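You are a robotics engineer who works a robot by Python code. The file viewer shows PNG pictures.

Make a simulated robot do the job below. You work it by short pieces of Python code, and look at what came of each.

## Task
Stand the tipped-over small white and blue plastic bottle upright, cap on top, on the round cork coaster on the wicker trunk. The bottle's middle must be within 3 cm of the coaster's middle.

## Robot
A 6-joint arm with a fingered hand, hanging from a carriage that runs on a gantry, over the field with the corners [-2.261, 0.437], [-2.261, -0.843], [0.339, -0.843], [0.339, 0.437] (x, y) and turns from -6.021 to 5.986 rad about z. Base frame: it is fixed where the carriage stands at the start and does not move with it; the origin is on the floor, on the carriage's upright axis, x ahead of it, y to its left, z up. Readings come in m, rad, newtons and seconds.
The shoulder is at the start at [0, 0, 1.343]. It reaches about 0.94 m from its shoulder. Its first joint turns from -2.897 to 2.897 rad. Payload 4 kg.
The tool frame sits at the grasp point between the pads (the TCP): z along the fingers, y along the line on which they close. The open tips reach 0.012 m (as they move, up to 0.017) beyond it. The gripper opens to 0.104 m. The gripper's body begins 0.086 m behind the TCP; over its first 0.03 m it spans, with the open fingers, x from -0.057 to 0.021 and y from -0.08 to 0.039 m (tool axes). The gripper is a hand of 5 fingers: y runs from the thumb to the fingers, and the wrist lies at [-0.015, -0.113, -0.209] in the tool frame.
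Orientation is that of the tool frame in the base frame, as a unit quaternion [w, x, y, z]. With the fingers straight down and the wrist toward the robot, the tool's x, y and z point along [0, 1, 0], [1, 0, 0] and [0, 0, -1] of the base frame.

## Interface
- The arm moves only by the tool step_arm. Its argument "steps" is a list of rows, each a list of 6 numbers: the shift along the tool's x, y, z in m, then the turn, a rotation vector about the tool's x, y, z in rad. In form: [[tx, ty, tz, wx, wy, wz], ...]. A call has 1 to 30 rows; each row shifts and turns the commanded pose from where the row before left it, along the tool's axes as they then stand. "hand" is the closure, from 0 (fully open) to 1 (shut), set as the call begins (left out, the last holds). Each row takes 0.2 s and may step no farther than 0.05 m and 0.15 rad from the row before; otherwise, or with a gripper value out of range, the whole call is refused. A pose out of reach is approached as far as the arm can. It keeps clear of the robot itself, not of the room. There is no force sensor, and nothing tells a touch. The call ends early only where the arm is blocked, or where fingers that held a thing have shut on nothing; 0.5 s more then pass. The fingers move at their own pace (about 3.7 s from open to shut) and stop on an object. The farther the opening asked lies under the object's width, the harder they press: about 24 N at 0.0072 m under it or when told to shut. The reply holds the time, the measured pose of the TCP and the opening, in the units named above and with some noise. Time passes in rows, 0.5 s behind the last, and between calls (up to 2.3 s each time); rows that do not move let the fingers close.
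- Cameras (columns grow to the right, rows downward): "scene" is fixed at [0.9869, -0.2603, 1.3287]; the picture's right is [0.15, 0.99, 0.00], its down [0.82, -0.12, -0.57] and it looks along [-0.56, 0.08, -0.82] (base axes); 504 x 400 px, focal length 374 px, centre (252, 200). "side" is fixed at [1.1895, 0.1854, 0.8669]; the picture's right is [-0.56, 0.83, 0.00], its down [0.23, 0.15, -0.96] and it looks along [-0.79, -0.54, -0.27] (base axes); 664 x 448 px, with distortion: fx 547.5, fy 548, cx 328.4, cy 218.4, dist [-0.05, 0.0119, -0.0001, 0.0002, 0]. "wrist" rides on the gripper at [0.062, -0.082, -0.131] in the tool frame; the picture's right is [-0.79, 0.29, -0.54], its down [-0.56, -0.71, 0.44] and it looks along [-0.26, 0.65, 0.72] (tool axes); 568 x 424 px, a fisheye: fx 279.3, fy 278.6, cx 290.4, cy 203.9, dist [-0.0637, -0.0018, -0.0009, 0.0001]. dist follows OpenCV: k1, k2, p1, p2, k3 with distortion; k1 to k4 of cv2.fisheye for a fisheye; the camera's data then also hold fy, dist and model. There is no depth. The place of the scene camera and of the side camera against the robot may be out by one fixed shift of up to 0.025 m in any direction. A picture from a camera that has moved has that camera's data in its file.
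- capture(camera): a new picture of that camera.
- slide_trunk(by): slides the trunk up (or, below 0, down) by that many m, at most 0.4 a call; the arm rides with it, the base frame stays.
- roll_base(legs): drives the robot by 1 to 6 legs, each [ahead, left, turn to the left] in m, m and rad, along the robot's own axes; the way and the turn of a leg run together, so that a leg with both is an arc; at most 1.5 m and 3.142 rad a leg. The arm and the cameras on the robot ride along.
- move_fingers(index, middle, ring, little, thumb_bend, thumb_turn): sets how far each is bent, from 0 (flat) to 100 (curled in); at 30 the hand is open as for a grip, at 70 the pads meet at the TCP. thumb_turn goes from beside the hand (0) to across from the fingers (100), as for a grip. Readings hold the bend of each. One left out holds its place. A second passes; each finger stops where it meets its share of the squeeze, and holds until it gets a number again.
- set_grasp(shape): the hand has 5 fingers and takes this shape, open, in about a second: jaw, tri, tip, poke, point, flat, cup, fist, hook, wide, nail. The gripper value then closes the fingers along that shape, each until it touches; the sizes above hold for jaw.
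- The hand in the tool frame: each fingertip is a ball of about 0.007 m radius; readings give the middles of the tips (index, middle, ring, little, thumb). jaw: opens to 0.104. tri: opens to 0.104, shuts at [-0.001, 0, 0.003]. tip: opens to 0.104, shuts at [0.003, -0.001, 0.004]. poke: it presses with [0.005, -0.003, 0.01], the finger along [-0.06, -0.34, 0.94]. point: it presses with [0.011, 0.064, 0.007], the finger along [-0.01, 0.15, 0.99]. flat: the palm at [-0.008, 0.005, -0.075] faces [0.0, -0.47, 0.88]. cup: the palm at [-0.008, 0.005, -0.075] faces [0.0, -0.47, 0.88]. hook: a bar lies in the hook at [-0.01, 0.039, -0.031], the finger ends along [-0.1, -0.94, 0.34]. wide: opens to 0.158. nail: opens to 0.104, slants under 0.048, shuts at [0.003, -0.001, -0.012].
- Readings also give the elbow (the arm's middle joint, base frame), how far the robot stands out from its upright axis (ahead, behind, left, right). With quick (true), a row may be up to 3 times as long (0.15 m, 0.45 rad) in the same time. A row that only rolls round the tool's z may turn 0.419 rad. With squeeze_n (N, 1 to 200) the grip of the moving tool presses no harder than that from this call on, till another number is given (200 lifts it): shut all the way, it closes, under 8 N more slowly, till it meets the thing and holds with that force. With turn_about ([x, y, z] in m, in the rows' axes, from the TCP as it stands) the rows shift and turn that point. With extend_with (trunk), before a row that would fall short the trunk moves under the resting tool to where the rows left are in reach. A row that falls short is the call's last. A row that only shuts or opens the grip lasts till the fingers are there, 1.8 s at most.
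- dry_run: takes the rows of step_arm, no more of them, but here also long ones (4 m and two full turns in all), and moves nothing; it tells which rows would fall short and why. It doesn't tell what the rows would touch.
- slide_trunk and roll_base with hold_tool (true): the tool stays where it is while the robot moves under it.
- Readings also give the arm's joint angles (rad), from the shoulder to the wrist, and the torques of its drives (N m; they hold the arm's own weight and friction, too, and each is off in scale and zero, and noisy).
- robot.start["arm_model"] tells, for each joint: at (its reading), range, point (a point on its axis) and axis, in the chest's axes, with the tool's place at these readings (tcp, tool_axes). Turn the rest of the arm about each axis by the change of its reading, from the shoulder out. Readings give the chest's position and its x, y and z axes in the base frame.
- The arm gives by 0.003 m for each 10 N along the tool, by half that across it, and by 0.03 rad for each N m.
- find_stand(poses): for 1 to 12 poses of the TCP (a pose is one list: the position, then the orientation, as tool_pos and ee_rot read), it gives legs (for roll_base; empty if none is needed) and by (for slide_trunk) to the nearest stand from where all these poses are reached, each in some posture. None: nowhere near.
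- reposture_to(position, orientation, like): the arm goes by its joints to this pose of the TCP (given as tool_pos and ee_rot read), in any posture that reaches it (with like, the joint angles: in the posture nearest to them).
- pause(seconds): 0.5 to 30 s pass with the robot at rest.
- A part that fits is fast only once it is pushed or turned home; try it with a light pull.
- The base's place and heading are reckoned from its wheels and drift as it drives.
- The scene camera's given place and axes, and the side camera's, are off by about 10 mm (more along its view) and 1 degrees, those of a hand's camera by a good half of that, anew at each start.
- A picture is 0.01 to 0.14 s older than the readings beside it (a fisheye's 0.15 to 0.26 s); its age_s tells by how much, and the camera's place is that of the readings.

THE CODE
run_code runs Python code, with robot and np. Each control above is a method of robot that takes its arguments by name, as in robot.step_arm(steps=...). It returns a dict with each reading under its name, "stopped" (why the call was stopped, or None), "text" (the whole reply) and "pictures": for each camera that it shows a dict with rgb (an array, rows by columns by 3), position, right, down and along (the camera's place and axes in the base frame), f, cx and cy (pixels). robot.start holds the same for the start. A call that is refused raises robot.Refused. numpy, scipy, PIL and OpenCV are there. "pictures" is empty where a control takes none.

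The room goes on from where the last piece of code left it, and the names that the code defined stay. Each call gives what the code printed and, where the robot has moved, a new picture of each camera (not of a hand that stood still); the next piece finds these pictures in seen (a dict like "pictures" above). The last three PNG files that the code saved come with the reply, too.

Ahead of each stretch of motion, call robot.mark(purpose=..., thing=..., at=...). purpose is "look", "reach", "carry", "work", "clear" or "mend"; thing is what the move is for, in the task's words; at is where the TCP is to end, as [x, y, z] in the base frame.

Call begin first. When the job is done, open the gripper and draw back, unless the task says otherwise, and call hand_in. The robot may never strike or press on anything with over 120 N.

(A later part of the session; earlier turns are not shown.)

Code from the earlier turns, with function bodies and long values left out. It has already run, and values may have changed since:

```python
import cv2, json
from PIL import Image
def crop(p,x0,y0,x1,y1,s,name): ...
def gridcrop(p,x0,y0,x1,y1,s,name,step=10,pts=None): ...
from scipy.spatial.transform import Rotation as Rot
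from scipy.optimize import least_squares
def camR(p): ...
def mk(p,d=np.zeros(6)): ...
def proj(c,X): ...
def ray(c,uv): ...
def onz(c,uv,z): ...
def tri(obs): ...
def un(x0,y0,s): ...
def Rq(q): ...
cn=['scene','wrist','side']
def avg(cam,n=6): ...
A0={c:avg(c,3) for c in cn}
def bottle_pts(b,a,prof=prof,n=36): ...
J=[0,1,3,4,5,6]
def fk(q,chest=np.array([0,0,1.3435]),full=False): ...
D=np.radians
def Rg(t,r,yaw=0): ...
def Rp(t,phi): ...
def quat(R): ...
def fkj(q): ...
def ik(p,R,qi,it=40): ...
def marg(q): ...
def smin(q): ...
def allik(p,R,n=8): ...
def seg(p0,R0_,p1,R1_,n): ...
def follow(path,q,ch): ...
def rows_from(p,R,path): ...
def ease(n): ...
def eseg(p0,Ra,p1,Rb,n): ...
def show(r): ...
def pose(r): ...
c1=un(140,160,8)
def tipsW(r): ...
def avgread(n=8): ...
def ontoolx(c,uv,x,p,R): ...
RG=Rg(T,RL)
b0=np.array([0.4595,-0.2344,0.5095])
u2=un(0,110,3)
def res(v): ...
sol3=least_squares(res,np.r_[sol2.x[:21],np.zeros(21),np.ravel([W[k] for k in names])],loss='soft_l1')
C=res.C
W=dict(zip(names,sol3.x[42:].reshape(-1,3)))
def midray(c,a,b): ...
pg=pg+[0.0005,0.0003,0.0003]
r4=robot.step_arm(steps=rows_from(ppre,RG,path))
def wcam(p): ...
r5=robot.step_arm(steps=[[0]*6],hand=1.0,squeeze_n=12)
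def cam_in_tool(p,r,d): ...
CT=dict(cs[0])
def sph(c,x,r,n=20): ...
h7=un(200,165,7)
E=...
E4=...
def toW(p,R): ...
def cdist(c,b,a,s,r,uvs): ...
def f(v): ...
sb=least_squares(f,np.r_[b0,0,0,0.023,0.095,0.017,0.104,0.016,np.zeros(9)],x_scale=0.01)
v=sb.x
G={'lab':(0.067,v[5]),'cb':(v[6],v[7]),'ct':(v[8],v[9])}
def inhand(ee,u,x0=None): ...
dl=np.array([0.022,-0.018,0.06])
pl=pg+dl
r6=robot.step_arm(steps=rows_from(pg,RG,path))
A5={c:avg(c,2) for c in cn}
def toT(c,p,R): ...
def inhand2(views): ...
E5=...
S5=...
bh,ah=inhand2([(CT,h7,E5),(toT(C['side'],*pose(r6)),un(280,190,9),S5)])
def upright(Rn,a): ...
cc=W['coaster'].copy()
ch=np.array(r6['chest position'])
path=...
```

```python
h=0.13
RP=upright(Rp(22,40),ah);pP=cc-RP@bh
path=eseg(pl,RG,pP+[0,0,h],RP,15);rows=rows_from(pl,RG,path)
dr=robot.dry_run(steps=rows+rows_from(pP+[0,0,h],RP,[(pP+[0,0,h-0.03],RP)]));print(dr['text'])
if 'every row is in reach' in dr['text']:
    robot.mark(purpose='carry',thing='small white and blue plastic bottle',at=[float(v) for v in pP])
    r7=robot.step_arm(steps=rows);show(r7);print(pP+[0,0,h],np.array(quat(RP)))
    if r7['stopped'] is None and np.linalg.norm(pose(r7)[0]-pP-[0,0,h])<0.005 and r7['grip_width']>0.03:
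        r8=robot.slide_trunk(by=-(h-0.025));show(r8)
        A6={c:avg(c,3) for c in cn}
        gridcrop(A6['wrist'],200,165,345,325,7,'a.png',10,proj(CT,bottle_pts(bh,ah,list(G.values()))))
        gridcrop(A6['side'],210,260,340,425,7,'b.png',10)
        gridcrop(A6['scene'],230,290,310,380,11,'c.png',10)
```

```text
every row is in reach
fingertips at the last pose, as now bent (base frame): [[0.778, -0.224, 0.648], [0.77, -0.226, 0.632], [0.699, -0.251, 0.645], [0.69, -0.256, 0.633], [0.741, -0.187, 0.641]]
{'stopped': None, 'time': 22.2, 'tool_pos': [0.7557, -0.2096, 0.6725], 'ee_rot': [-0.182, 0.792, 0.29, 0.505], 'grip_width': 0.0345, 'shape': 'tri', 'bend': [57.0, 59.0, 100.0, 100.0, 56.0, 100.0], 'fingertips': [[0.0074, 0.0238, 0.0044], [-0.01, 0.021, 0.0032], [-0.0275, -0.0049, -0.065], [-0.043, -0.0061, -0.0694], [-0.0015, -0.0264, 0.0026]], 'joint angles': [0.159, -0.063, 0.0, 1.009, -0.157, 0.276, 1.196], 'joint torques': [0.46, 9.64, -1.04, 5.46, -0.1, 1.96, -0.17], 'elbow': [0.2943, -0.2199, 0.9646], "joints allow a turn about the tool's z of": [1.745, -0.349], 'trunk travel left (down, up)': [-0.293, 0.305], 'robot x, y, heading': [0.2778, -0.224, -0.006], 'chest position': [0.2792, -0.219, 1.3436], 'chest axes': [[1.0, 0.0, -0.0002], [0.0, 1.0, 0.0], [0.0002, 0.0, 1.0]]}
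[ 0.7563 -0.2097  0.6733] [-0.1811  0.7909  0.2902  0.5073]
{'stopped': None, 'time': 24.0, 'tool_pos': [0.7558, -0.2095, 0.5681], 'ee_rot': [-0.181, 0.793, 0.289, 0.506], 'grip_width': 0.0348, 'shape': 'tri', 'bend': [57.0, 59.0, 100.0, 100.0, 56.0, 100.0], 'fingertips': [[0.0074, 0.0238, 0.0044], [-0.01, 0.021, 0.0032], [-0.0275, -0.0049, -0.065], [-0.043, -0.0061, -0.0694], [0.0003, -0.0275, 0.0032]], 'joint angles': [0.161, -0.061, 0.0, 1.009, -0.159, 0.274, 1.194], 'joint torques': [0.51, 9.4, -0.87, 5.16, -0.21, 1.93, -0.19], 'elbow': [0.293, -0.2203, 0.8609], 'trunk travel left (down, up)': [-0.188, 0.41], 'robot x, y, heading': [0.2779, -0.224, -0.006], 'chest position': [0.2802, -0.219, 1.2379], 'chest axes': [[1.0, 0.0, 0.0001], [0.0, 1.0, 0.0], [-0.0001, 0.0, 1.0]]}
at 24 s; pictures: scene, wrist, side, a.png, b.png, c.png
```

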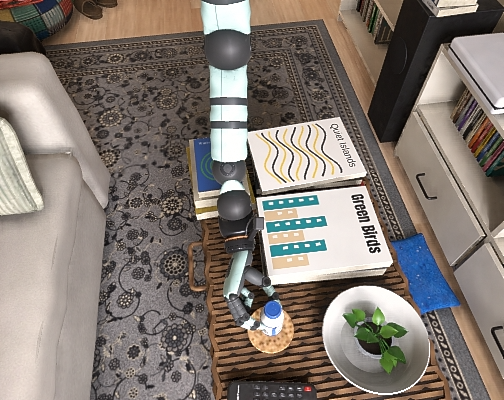

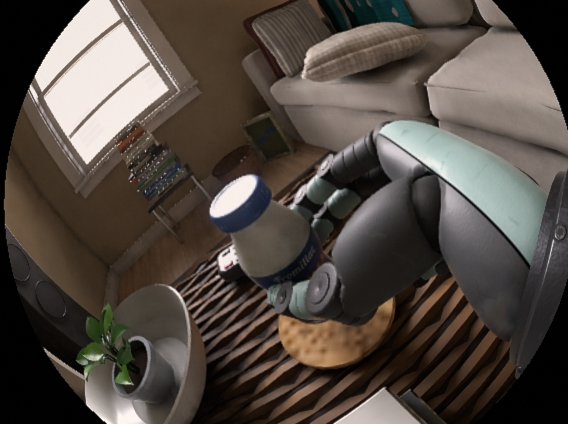

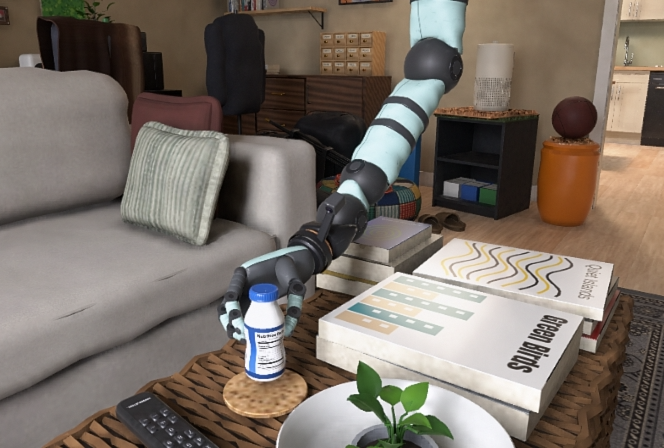

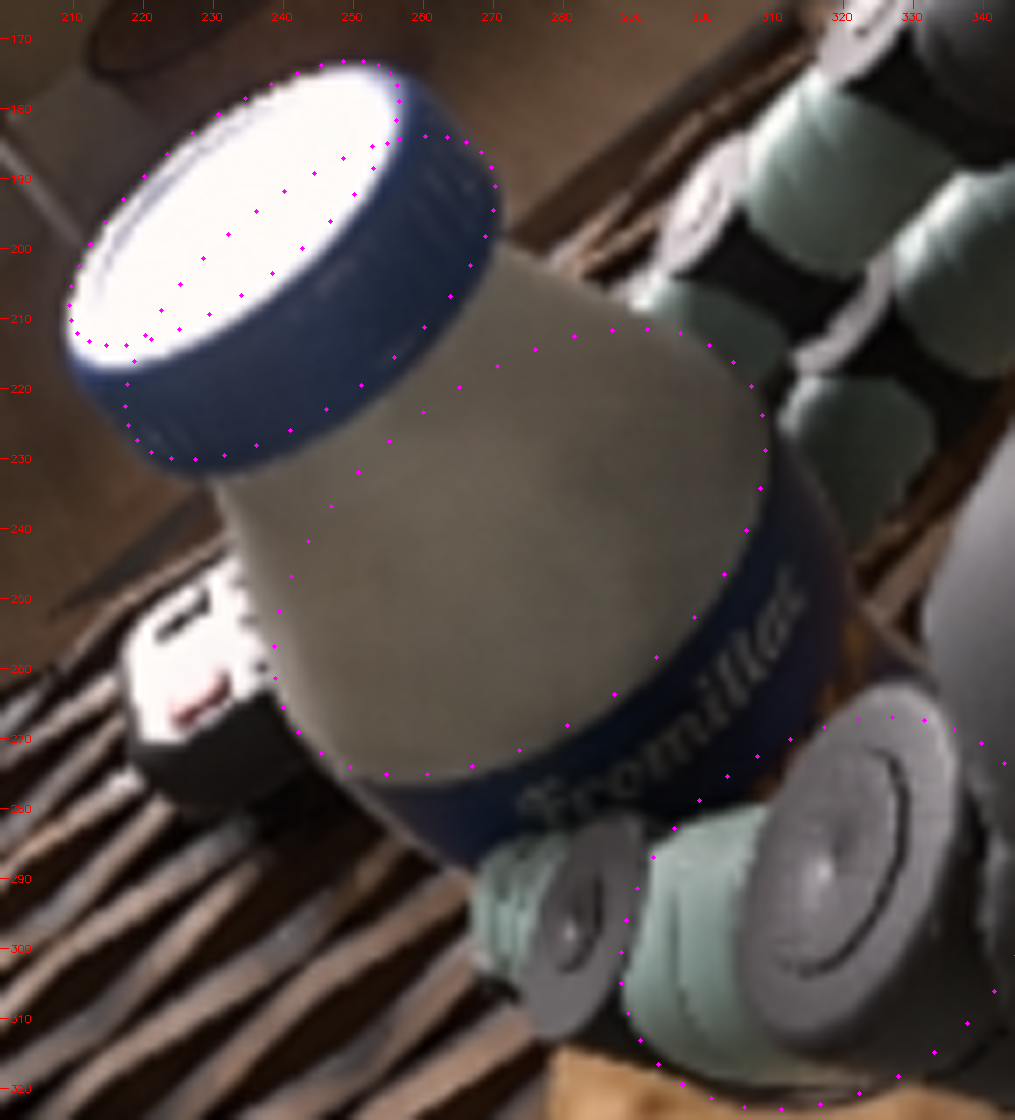

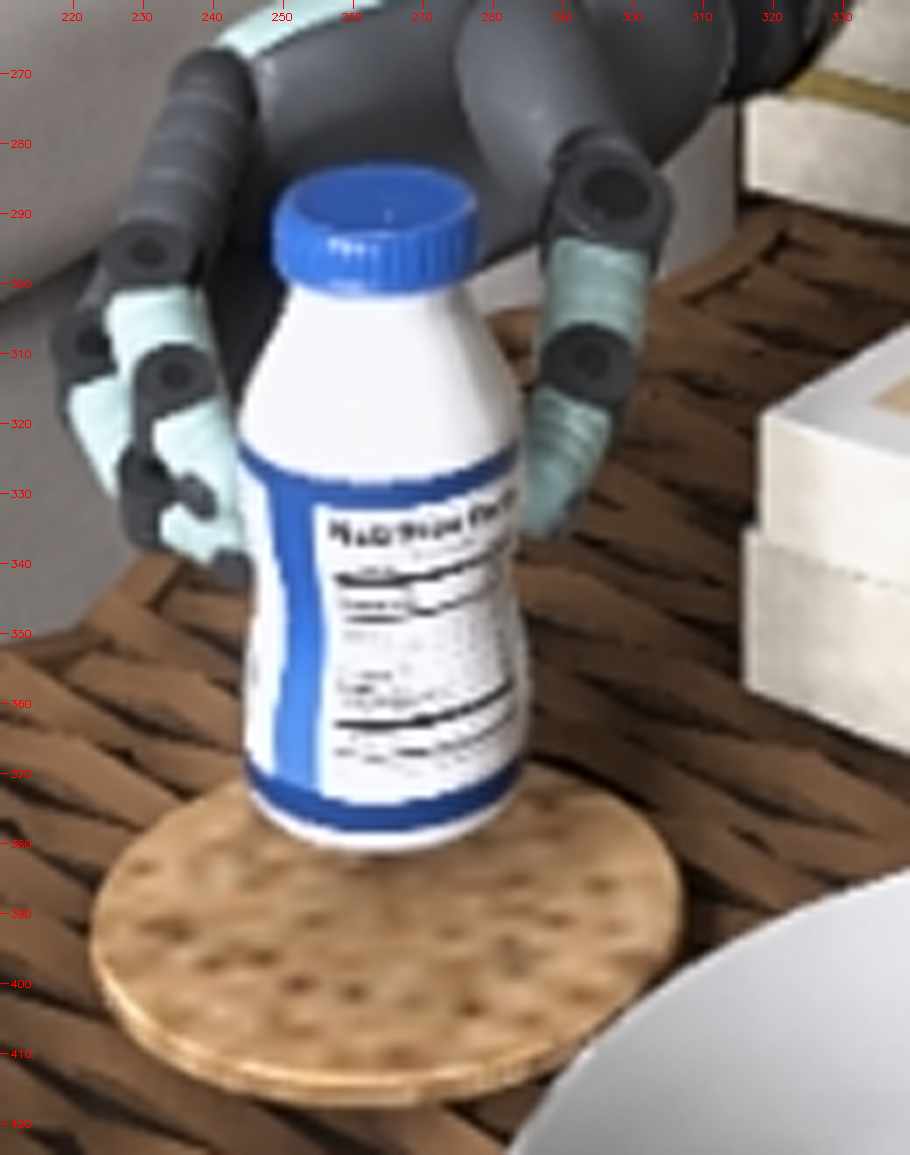

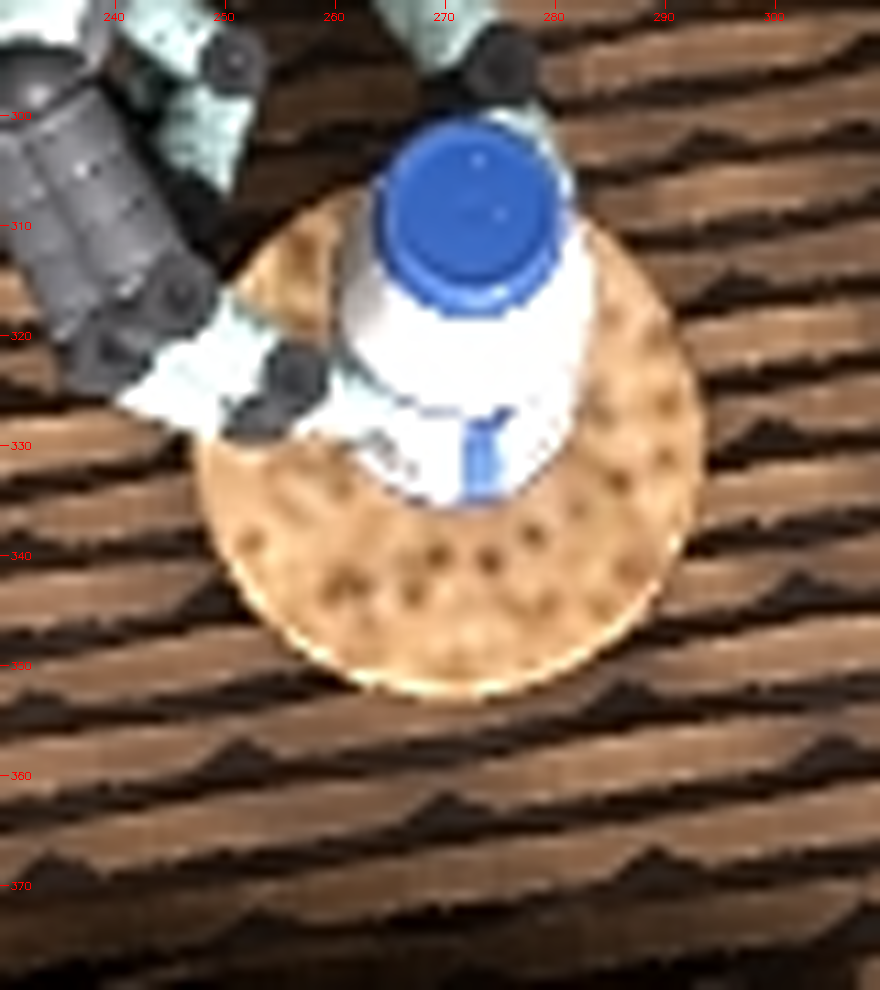

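```python
sd6=un(210,260,7);sc6=un(230,290,11)
S6={'ct':[(280,200),(375,163),(470,197),(375,232)],'cb':[(283,278),(375,298),(472,272)],'lab':[(242,447),(300,474),(380,483),(460,470),(520,440)],'base':[(250,785),(300,820),(385,833),(470,817),(522,775)]}
N6={'ct':[(470,120),(380,205),(558,200),(470,288)],'cb':[(475,318),(410,290),(540,288)],'lab':[(470,413),(400,398),(350,350)],'base':[(465,507),(380,478),(550,462)]}
def inworld(views):
    def g(w):
        r=[]
        for c,u,ee in views:
            for k,l in ee.items(): r+=cdist(c,w[:3],[w[3],w[4],1],*G[k],[u(*p) for p in l])
        return np.array(r)
    s=least_squares(g,[0.762,-0.205,0.51,0,0],x_scale=0.01);print('bottle base',s.x[:3],'lean deg',np.degrees(s.x[3:]),np.sqrt(np.mean(s.fun**2)));return s.x
bw=inworld([(C['side'],sd6,S6),(C['scene'],sc6,N6)])
def gc(w):
    return np.array(cdist(C['side'],w[:3],[0,0,1],0,w[3],[sd6(*p) for p in [(92,930),(130,850),(220,793),(600,795),(665,860),(682,910),(650,975),(540,1045),(380,1078),(230,1062),(130,1005)]])+cdist(C['scene'],w[:3],[0,0,1],0,w[3],[sc6(*p) for p in [(195,450),(250,615),(455,692),(640,615),(705,440),(630,262),(300,215)]]))
s=least_squares(gc,np.r_[cc,0.05],x_scale=0.01);cw_=s.x;print('coaster',s.x,np.sqrt(np.mean(s.fun**2)))
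for rb in (0.020,0.022):
    s=least_squares(lambda w:np.array(cdist(C['side'],bw[:3],[bw[3],bw[4],1],w[0],rb,[sd6(*p) for p in [(340,848),(385,852),(430,846)]])),[0.0]);print('bottom s',rb,s.x)
p8,R8=pose(r8);print('by hand',p8+R8@bh,np.degrees((R8@ah)[:2]))
E6={'lab':[(350,775),(410,785),(490,774),(570,738),(640,688),(703,618),(750,542),(770,478)],'ct':[(66,330),(95,258),(155,183),(235,116),(310,76),(368,64)],'cb':[(190,479),(260,465),(345,417),(420,347),(477,275),(503,208)]}
b2,a2=inhand2([(CT,h7,E6),(toT(C['side'],p8,R8),sd6,S6),(toT(C['scene'],p8,R8),sc6,N6)]);print(p8+R8@b2,np.degrees((R8@a2)[:2]))
```

```text
bottle base [ 0.7614 -0.2047  0.5158] lean deg [-0.3256  0.3807] 0.3181615299492786
coaster [ 0.7623 -0.2048  0.493   0.0494] 0.6242483551780816
bottom s 0.02 [-0.0006]
bottom s 0.022 [0.0007]
by hand [ 0.7609 -0.205   0.5153] [0.2644 0.0269]
base [-0.0455 -0.0001  0.0284] axis deg [ -0.3527 -24.9393] off [-0.6601  0.7847 -0.5939 -0.0072] 0.915387818843647
[ 0.7609 -0.2055  0.5148] [-0.3552  0.5656]
at 24 s; pictures: none, as the robot has not moved
```

```python
dd=np.array([0.0008,0,-0.0243])
path=[(p8+dd*s,R8) for s in (0.25,0.58,0.8,0.92,1.0)]
r9=robot.step_arm(steps=rows_from(p8,R8,path));show(r9);print(p8+dd)
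A7={c:avg(c,3) for c in cn}
gridcrop(A7['wrist'],200,165,345,325,7,'a.png',10,proj(CT,bottle_pts(b2,a2,list(G.values()))))
gridcrop(A7['side'],210,260,340,425,7,'b.png',10,proj(C['side'],bottle_pts(cw_[:3],[0,0,1],list(G.values()))))
```

```text
{'stopped': None, 'time': 25.3, 'tool_pos': [0.7582, -0.2097, 0.5441], 'ee_rot': [-0.18, 0.791, 0.29, 0.507], 'grip_width': 0.0348, 'shape': 'tri', 'bend': [57.0, 60.0, 100.0, 100.0, 57.0, 99.0], 'fingertips': [[0.0074, 0.0238, 0.0044], [-0.01, 0.021, 0.0032], [-0.0275, -0.0049, -0.065], [-0.043, -0.0061, -0.0694], [0.0016, -0.0268, 0.0032]], 'joint angles': [0.164, 0.014, 0.0, 0.817, -0.169, 0.393, 1.171], 'joint torques': [1.02, 7.76, -0.94, 2.9, 0.01, 0.41, -0.33], 'elbow': [0.3222, -0.2241, 0.8635], "joints allow a turn about the tool's z of": [1.745, -0.175], 'trunk travel left (down, up)': [-0.188, 0.41], 'robot x, y, heading': [0.2778, -0.224, -0.006], 'chest position': [0.2802, -0.219, 1.2381], 'chest axes': [[1.0, 0.0, 0.0002], [0.0, 1.0, 0.0], [-0.0002, 0.0, 1.0]]}
[ 0.7566 -0.2095  0.5438]
at 25 s; pictures: scene, wrist, side, a.png, b.png
```

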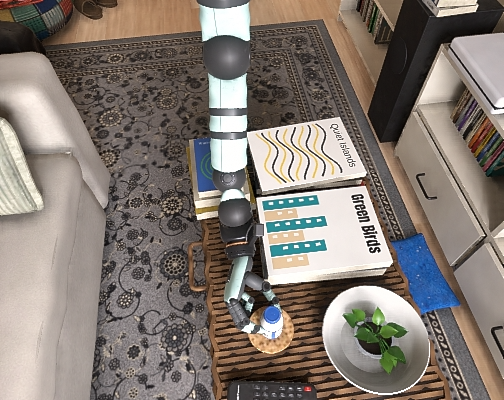

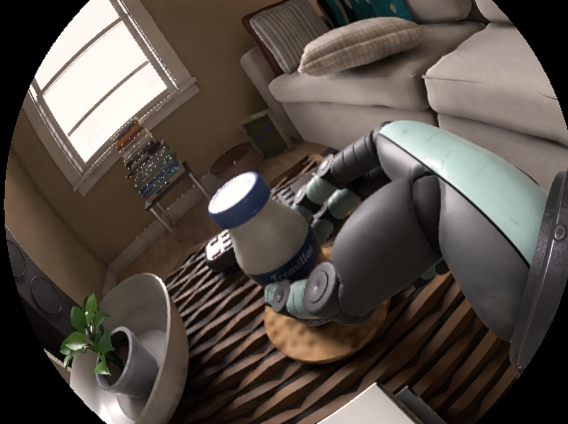

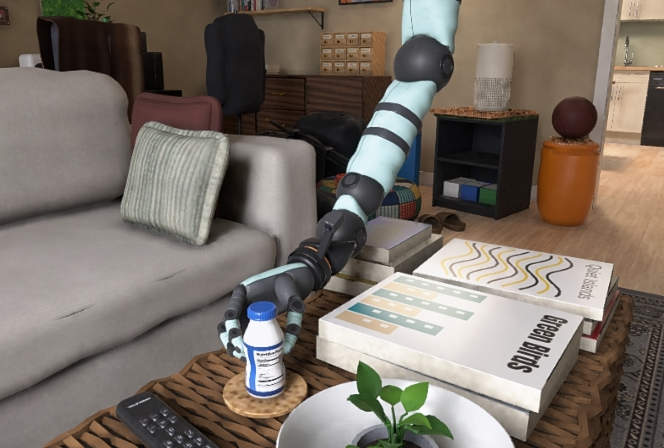

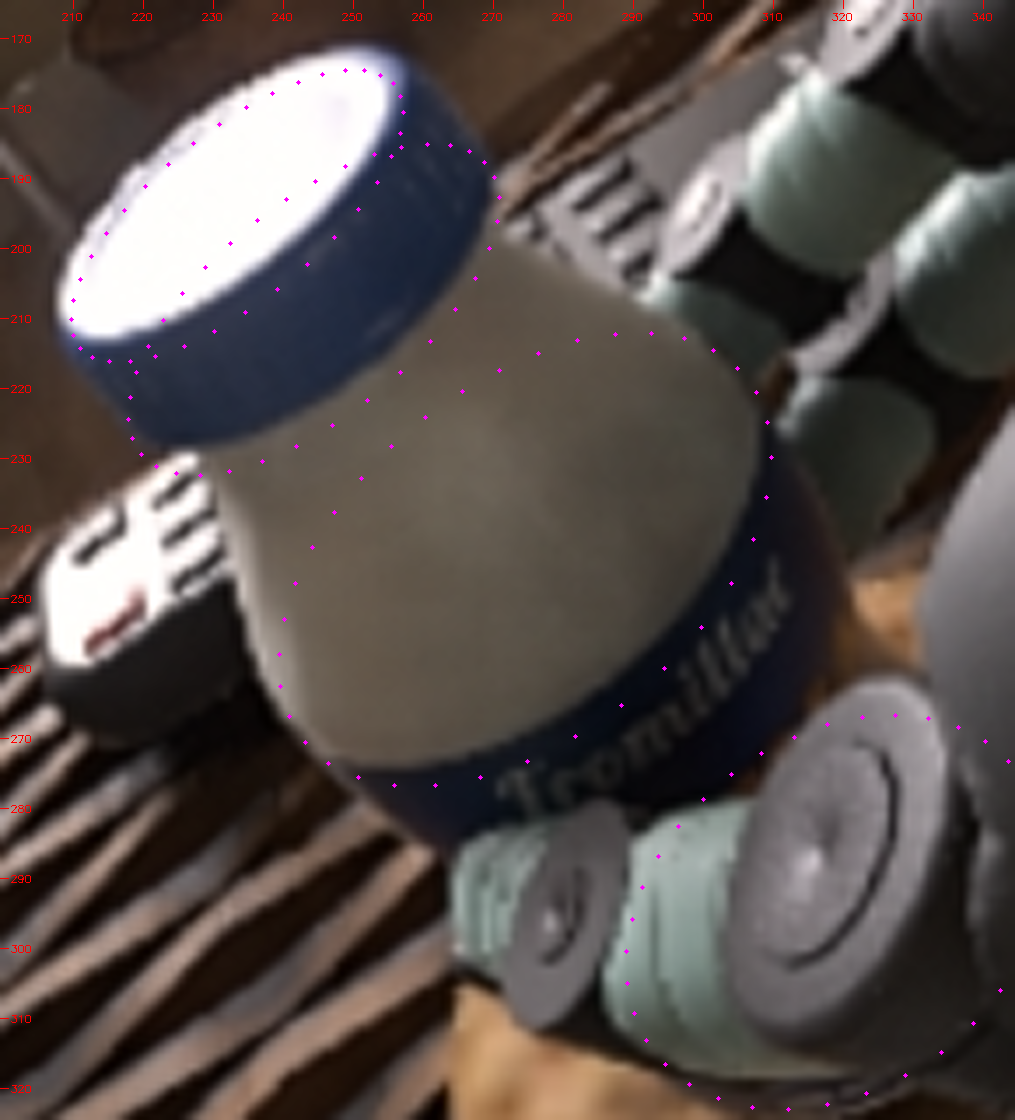

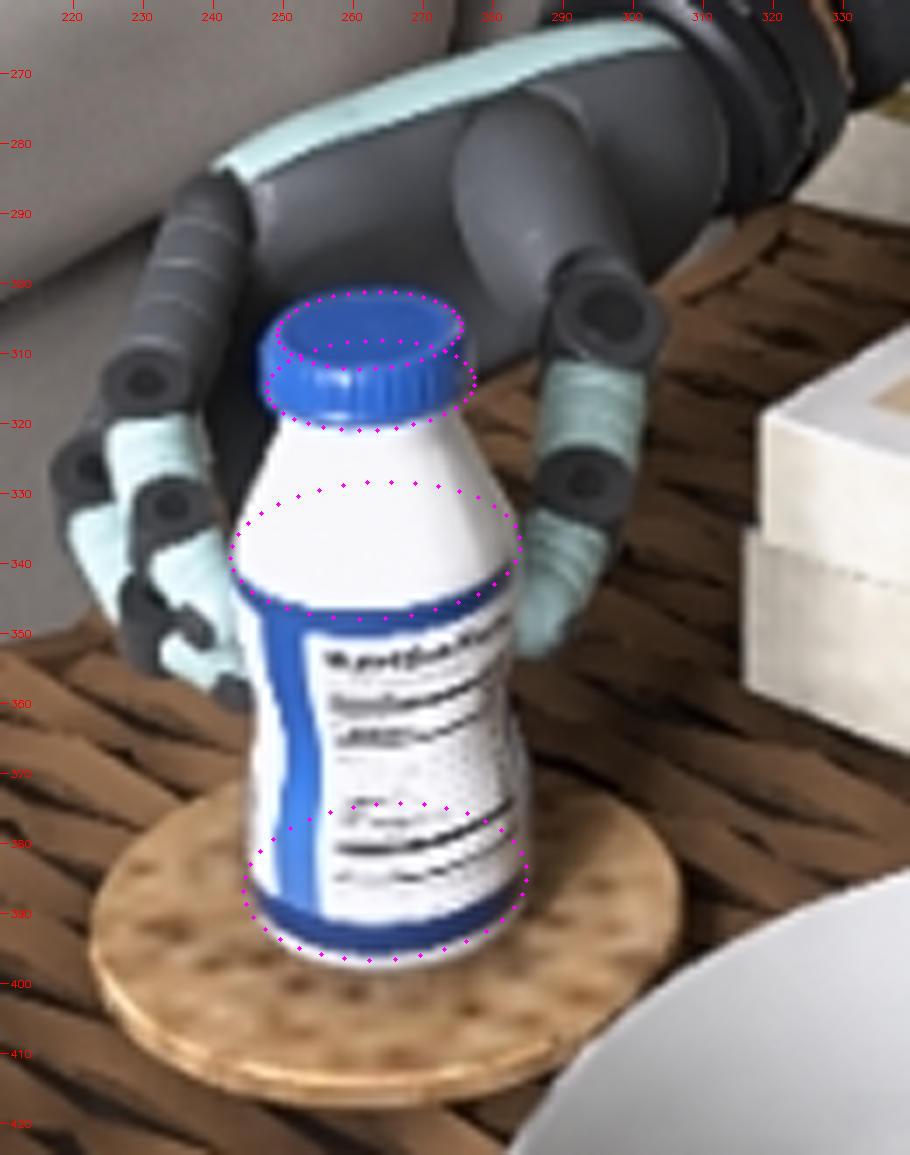

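```python
p9,R9=pose(r9)
back=-np.array([np.cos(D(40)),np.sin(D(40)),0])
pe=p9+0.05*back+[0,0,0.14]
robot.mark(purpose='clear',thing='small white and blue plastic bottle',at=[float(v) for v in pe])
r10=robot.step_arm(steps=[[0]*6],hand=0.25);show(r10)
A8={c:avg(c,2) for c in cn}
gridcrop(A8['side'],200,260,340,425,7,'b.png',10,proj(C['side'],bottle_pts(cw_[:3],[0,0,1],list(G.values()))))
gridcrop(A8['scene'],210,260,310,370,9,'c.png',10)
pth=[(p9+back*b+[0,0,z],R9) for b,z in((0.004,0.008),(0.013,0.028),(0.024,0.058),(0.035,0.092),(0.045,0.122),(0.05,0.14))]
print(robot.dry_run(steps=rows_from(p9,R9,pth))['text'])
Q=follow(pth,np.array(r10['joint angles']),np.array(r10['chest position']));print(Q[:,J].round(2));print([fkj(q)[2][3]+r10['chest position'] for q in Q])
```

```text
{'stopped': None, 'time': 26.9, 'tool_pos': [0.7575, -0.2107, 0.5433], 'ee_rot': [-0.182, 0.793, 0.289, 0.505], 'grip_width': 0.0778, 'shape': 'tri', 'bend': [40.0, 40.0, 95.0, 96.0, 41.0, 99.0], 'fingertips': [[0.0099, 0.0466, 0.0034], [-0.0099, 0.0446, 0.0041], [-0.0262, -0.0077, -0.0558], [-0.042, -0.009, -0.0633], [0.0005, -0.0473, 0.0028]], 'joint angles': [0.162, 0.016, 0.0, 0.812, -0.168, 0.393, 1.171], 'joint torques': [0.73, 9.79, -0.98, 4.44, -0.2, 1.65, -0.18], 'elbow': [0.3239, -0.2276, 0.8645], "joints allow a turn about the tool's z of": [1.745, -0.175], 'trunk travel left (down, up)': [-0.188, 0.41], 'robot x, y, heading': [0.2778, -0.224, -0.006], 'chest position': [0.28, -0.219, 1.2379], 'chest axes': [[1.0, 0.0, 0.0], [0.0, 1.0, 0.0], [0.0, 0.0, 1.0]]}
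every row is in reach
fingertips at the last pose, as now bent (base frame): [[0.755, -0.272, 0.691], [0.749, -0.277, 0.673], [0.668, -0.276, 0.683], [0.657, -0.283, 0.671], [0.691, -0.204, 0.682]]
[[ 0.18 -0.02  0.9  -0.18  0.35  1.17]
 [ 0.22 -0.09  1.05 -0.22  0.26  1.16]
 [ 0.27 -0.17  1.24 -0.26  0.14  1.16]
 [ 0.32 -0.24  1.42 -0.31  0.03  1.17]
 [ 0.38 -0.28  1.57 -0.36 -0.07  1.18]
 [ 0.41 -0.31  1.64 -0.39 -0.12  1.2 ]]
[array([ 0.4709, -0.254 ,  0.6748]), array([ 0.4597, -0.259 ,  0.6891]), array([ 0.4467, -0.265 ,  0.7114]), array([ 0.4347, -0.2709,  0.7373]), array([ 0.4248, -0.2765,  0.7604]), array([ 0.42  , -0.2794,  0.7744])]
at 27 s; pictures: scene, wrist, side, b.png, c.png
```

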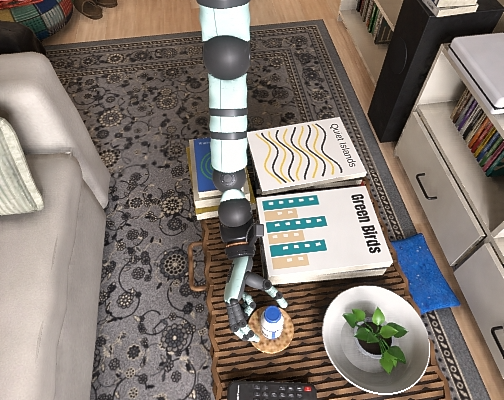

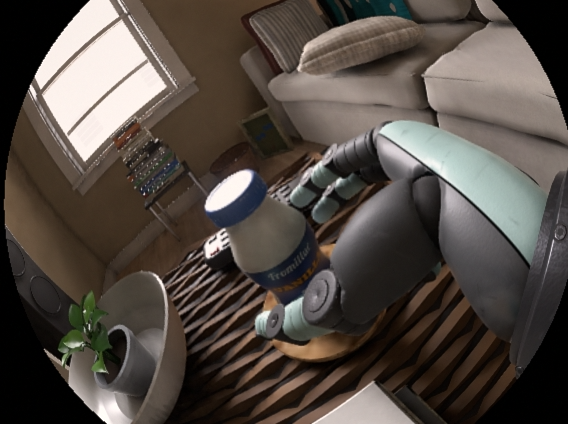

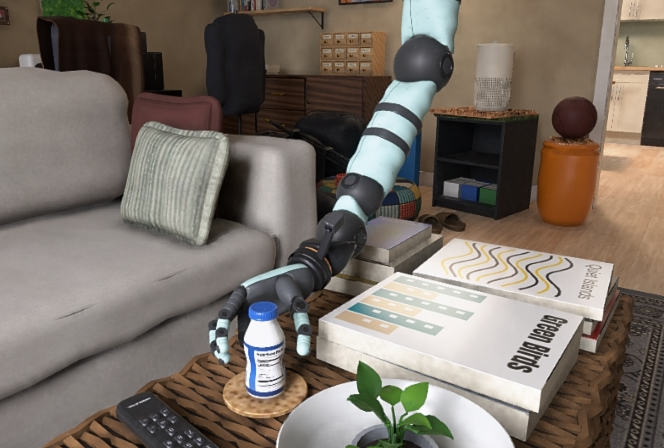

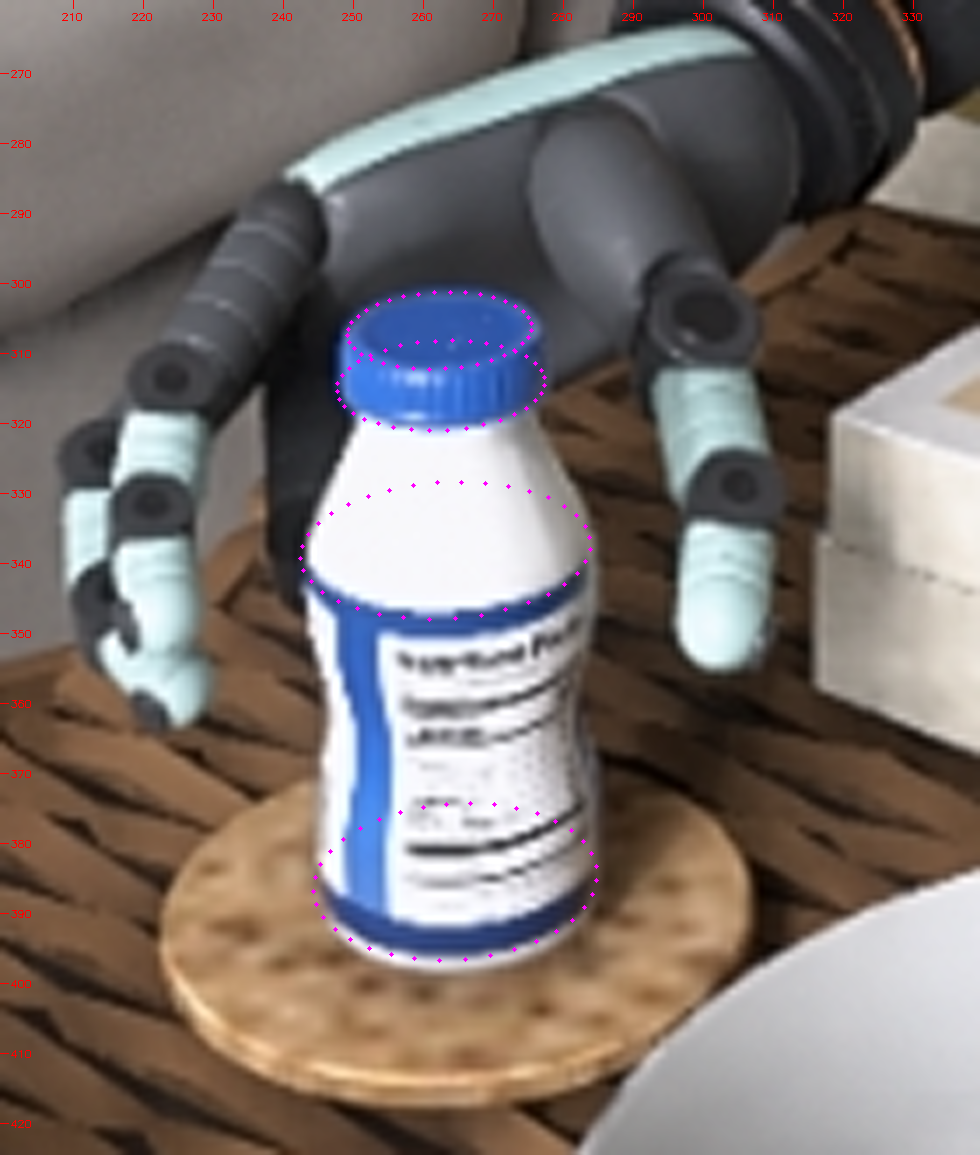

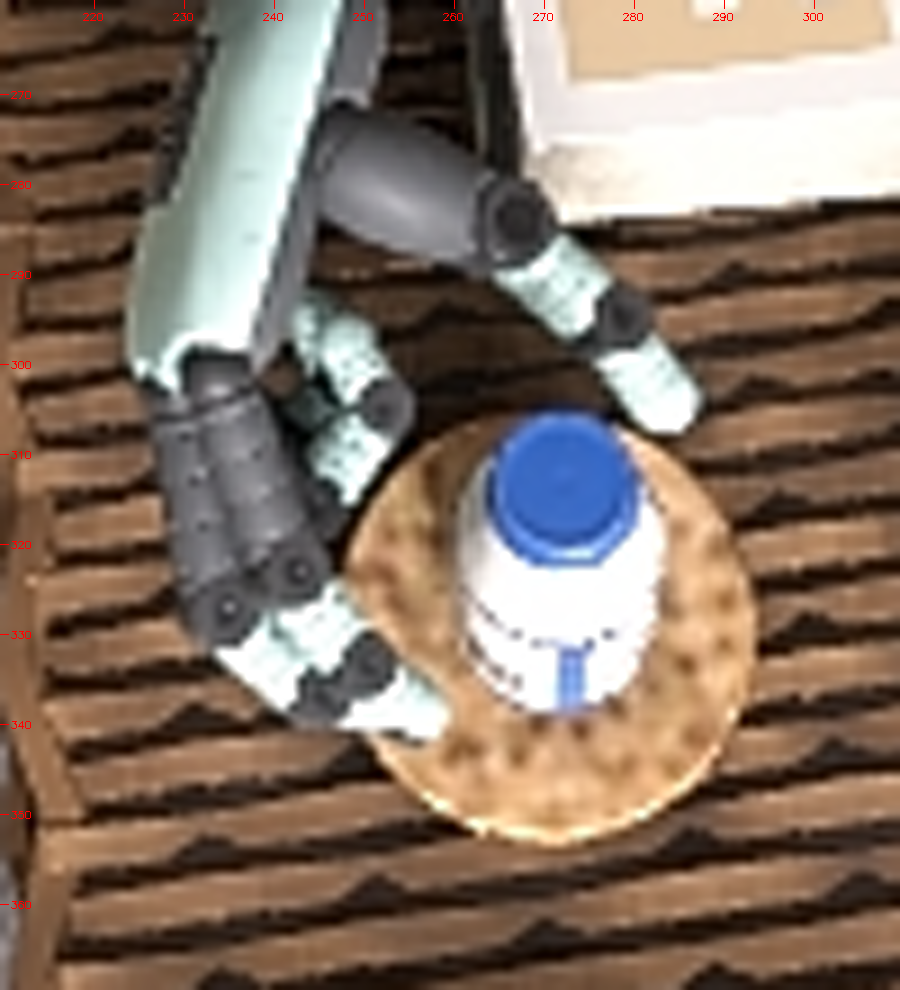

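```python
pth=[(p9+back*b+[0,0,z],R9) for b,z in((0.001,0.009),(0.007,0.030),(0.02,0.060),(0.033,0.093),(0.044,0.122),(0.05,0.14))]
r11=robot.step_arm(steps=rows_from(p9,R9,pth),hand=0.0);show(r11)
A9={c:avg(c,2) for c in ('scene','side')}
gridcrop(A9['side'],210,260,340,425,7,'a.png',10,proj(C['side'],bottle_pts(cw_[:3],[0,0,1],list(G.values())+[(0,cw_[3])])))
gridcrop(A9['scene'],230,290,310,380,11,'b.png',10,proj(C['scene'],bottle_pts(cw_[:3],[0,0,1],list(G.values())+[(0,cw_[3])])))
Image.fromarray(cv2.resize(np.hstack([A0['scene']['rgb'][100:,170:460],A9['scene']['rgb'][100:,170:460]]),None,fx=2.2,fy=2.2,interpolation=cv2.INTER_CUBIC)).save('c.png')
```

```text
{'stopped': None, 'time': 28.6, 'tool_pos': [0.7202, -0.2431, 0.6836], 'ee_rot': [-0.18, 0.793, 0.29, 0.505], 'grip_width': 0.0969, 'shape': 'tri', 'bend': [30.0, 30.0, 95.0, 96.0, 33.0, 98.0], 'fingertips': [[0.0107, 0.0587, 0.0025], [-0.0094, 0.0585, 0.0042], [-0.0262, -0.0077, -0.0558], [-0.042, -0.009, -0.0633], [0.0007, -0.0584, 0.0019]], 'joint angles': [0.405, -0.305, 0.0, 1.637, -0.384, -0.124, 1.197], 'joint torques': [0.42, 4.95, -0.93, 6.34, -0.19, 1.75, -0.17], 'elbow': [0.2079, -0.189, 0.869], "joints allow a turn about the tool's z of": [1.222, -1.047], 'trunk travel left (down, up)': [-0.188, 0.41], 'robot x, y, heading': [0.2778, -0.224, -0.006], 'chest position': [0.2801, -0.219, 1.2379], 'chest axes': [[1.0, 0.0, 0.0001], [0.0, 1.0, 0.0], [-0.0001, 0.0, 1.0]]}
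at 31 s; pictures: scene, wrist, side, a.png, b.png, c.png
```

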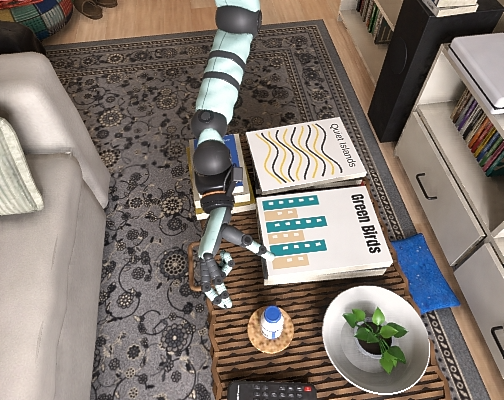

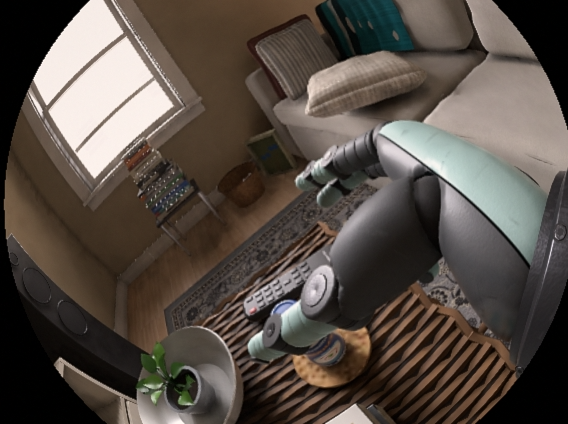

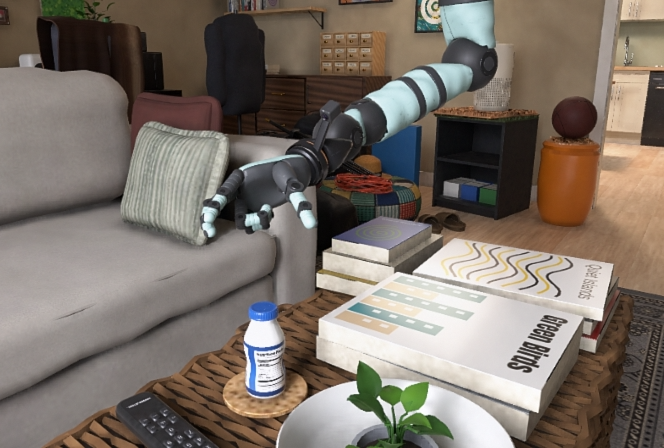

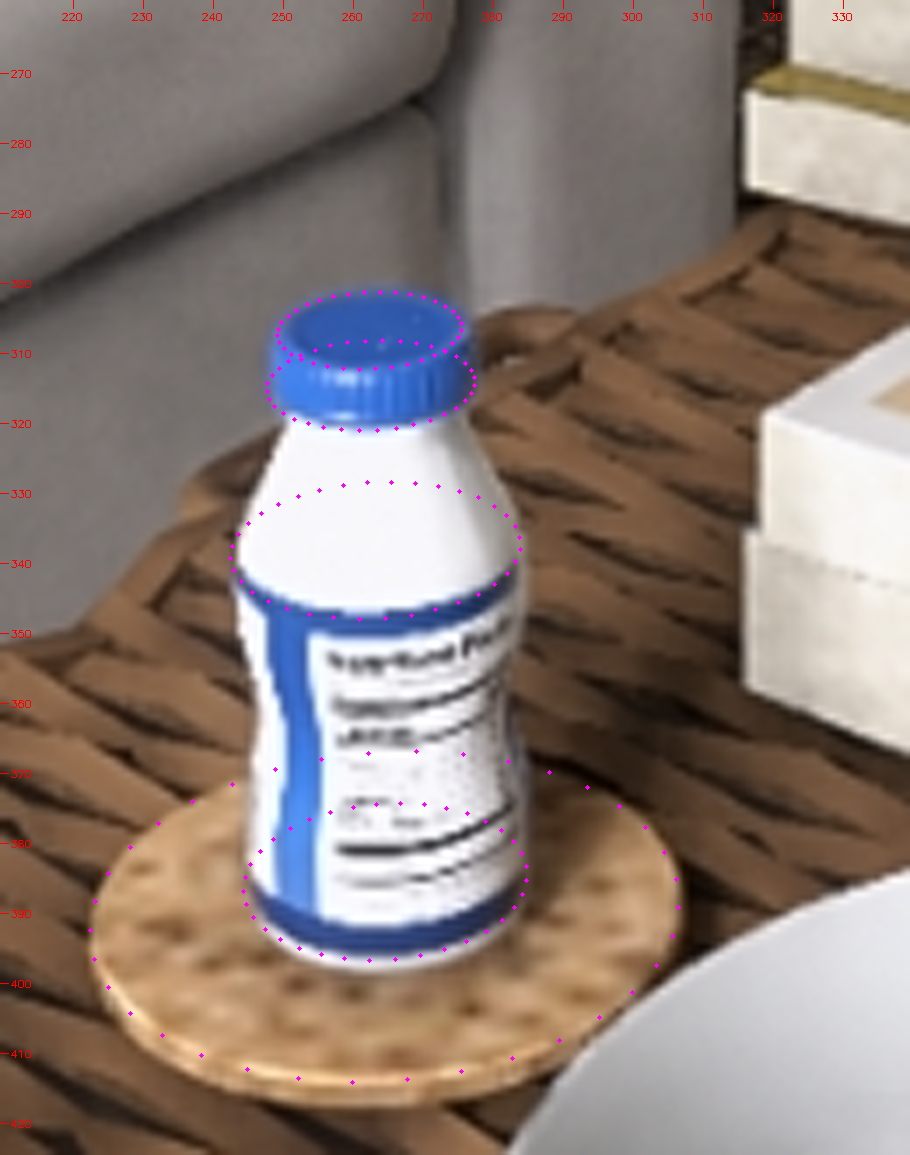

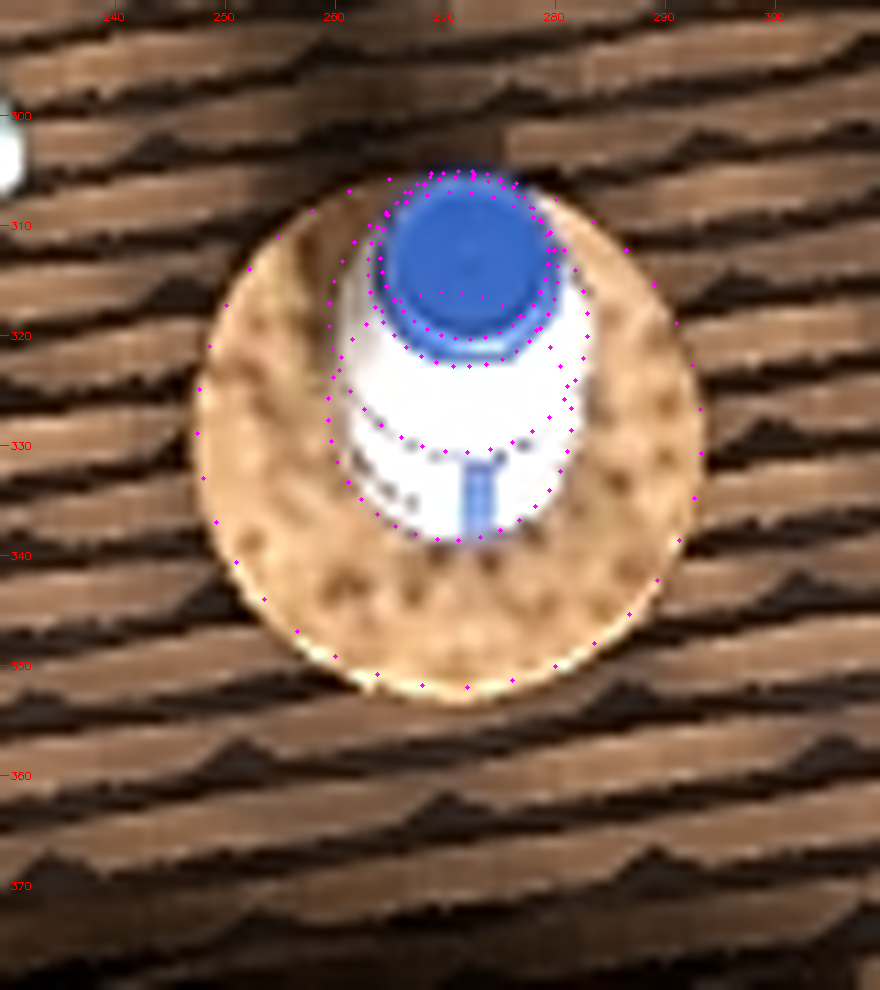

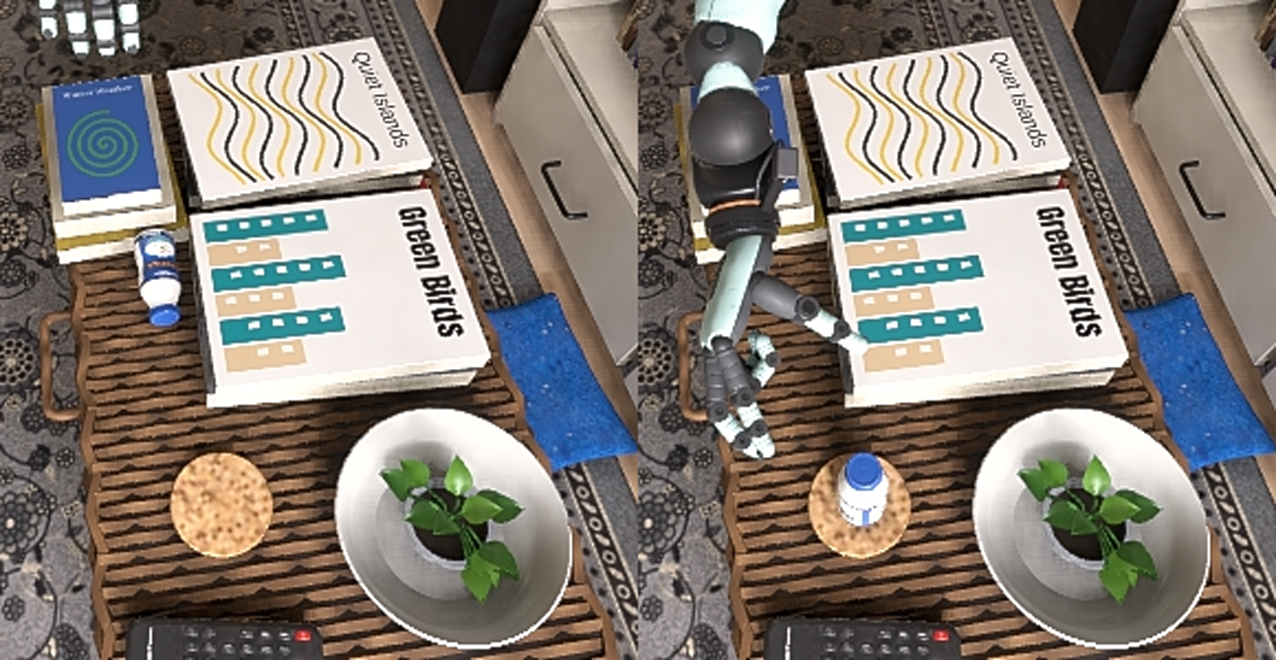

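Request:
hand_in()

```text
Handed in.
```

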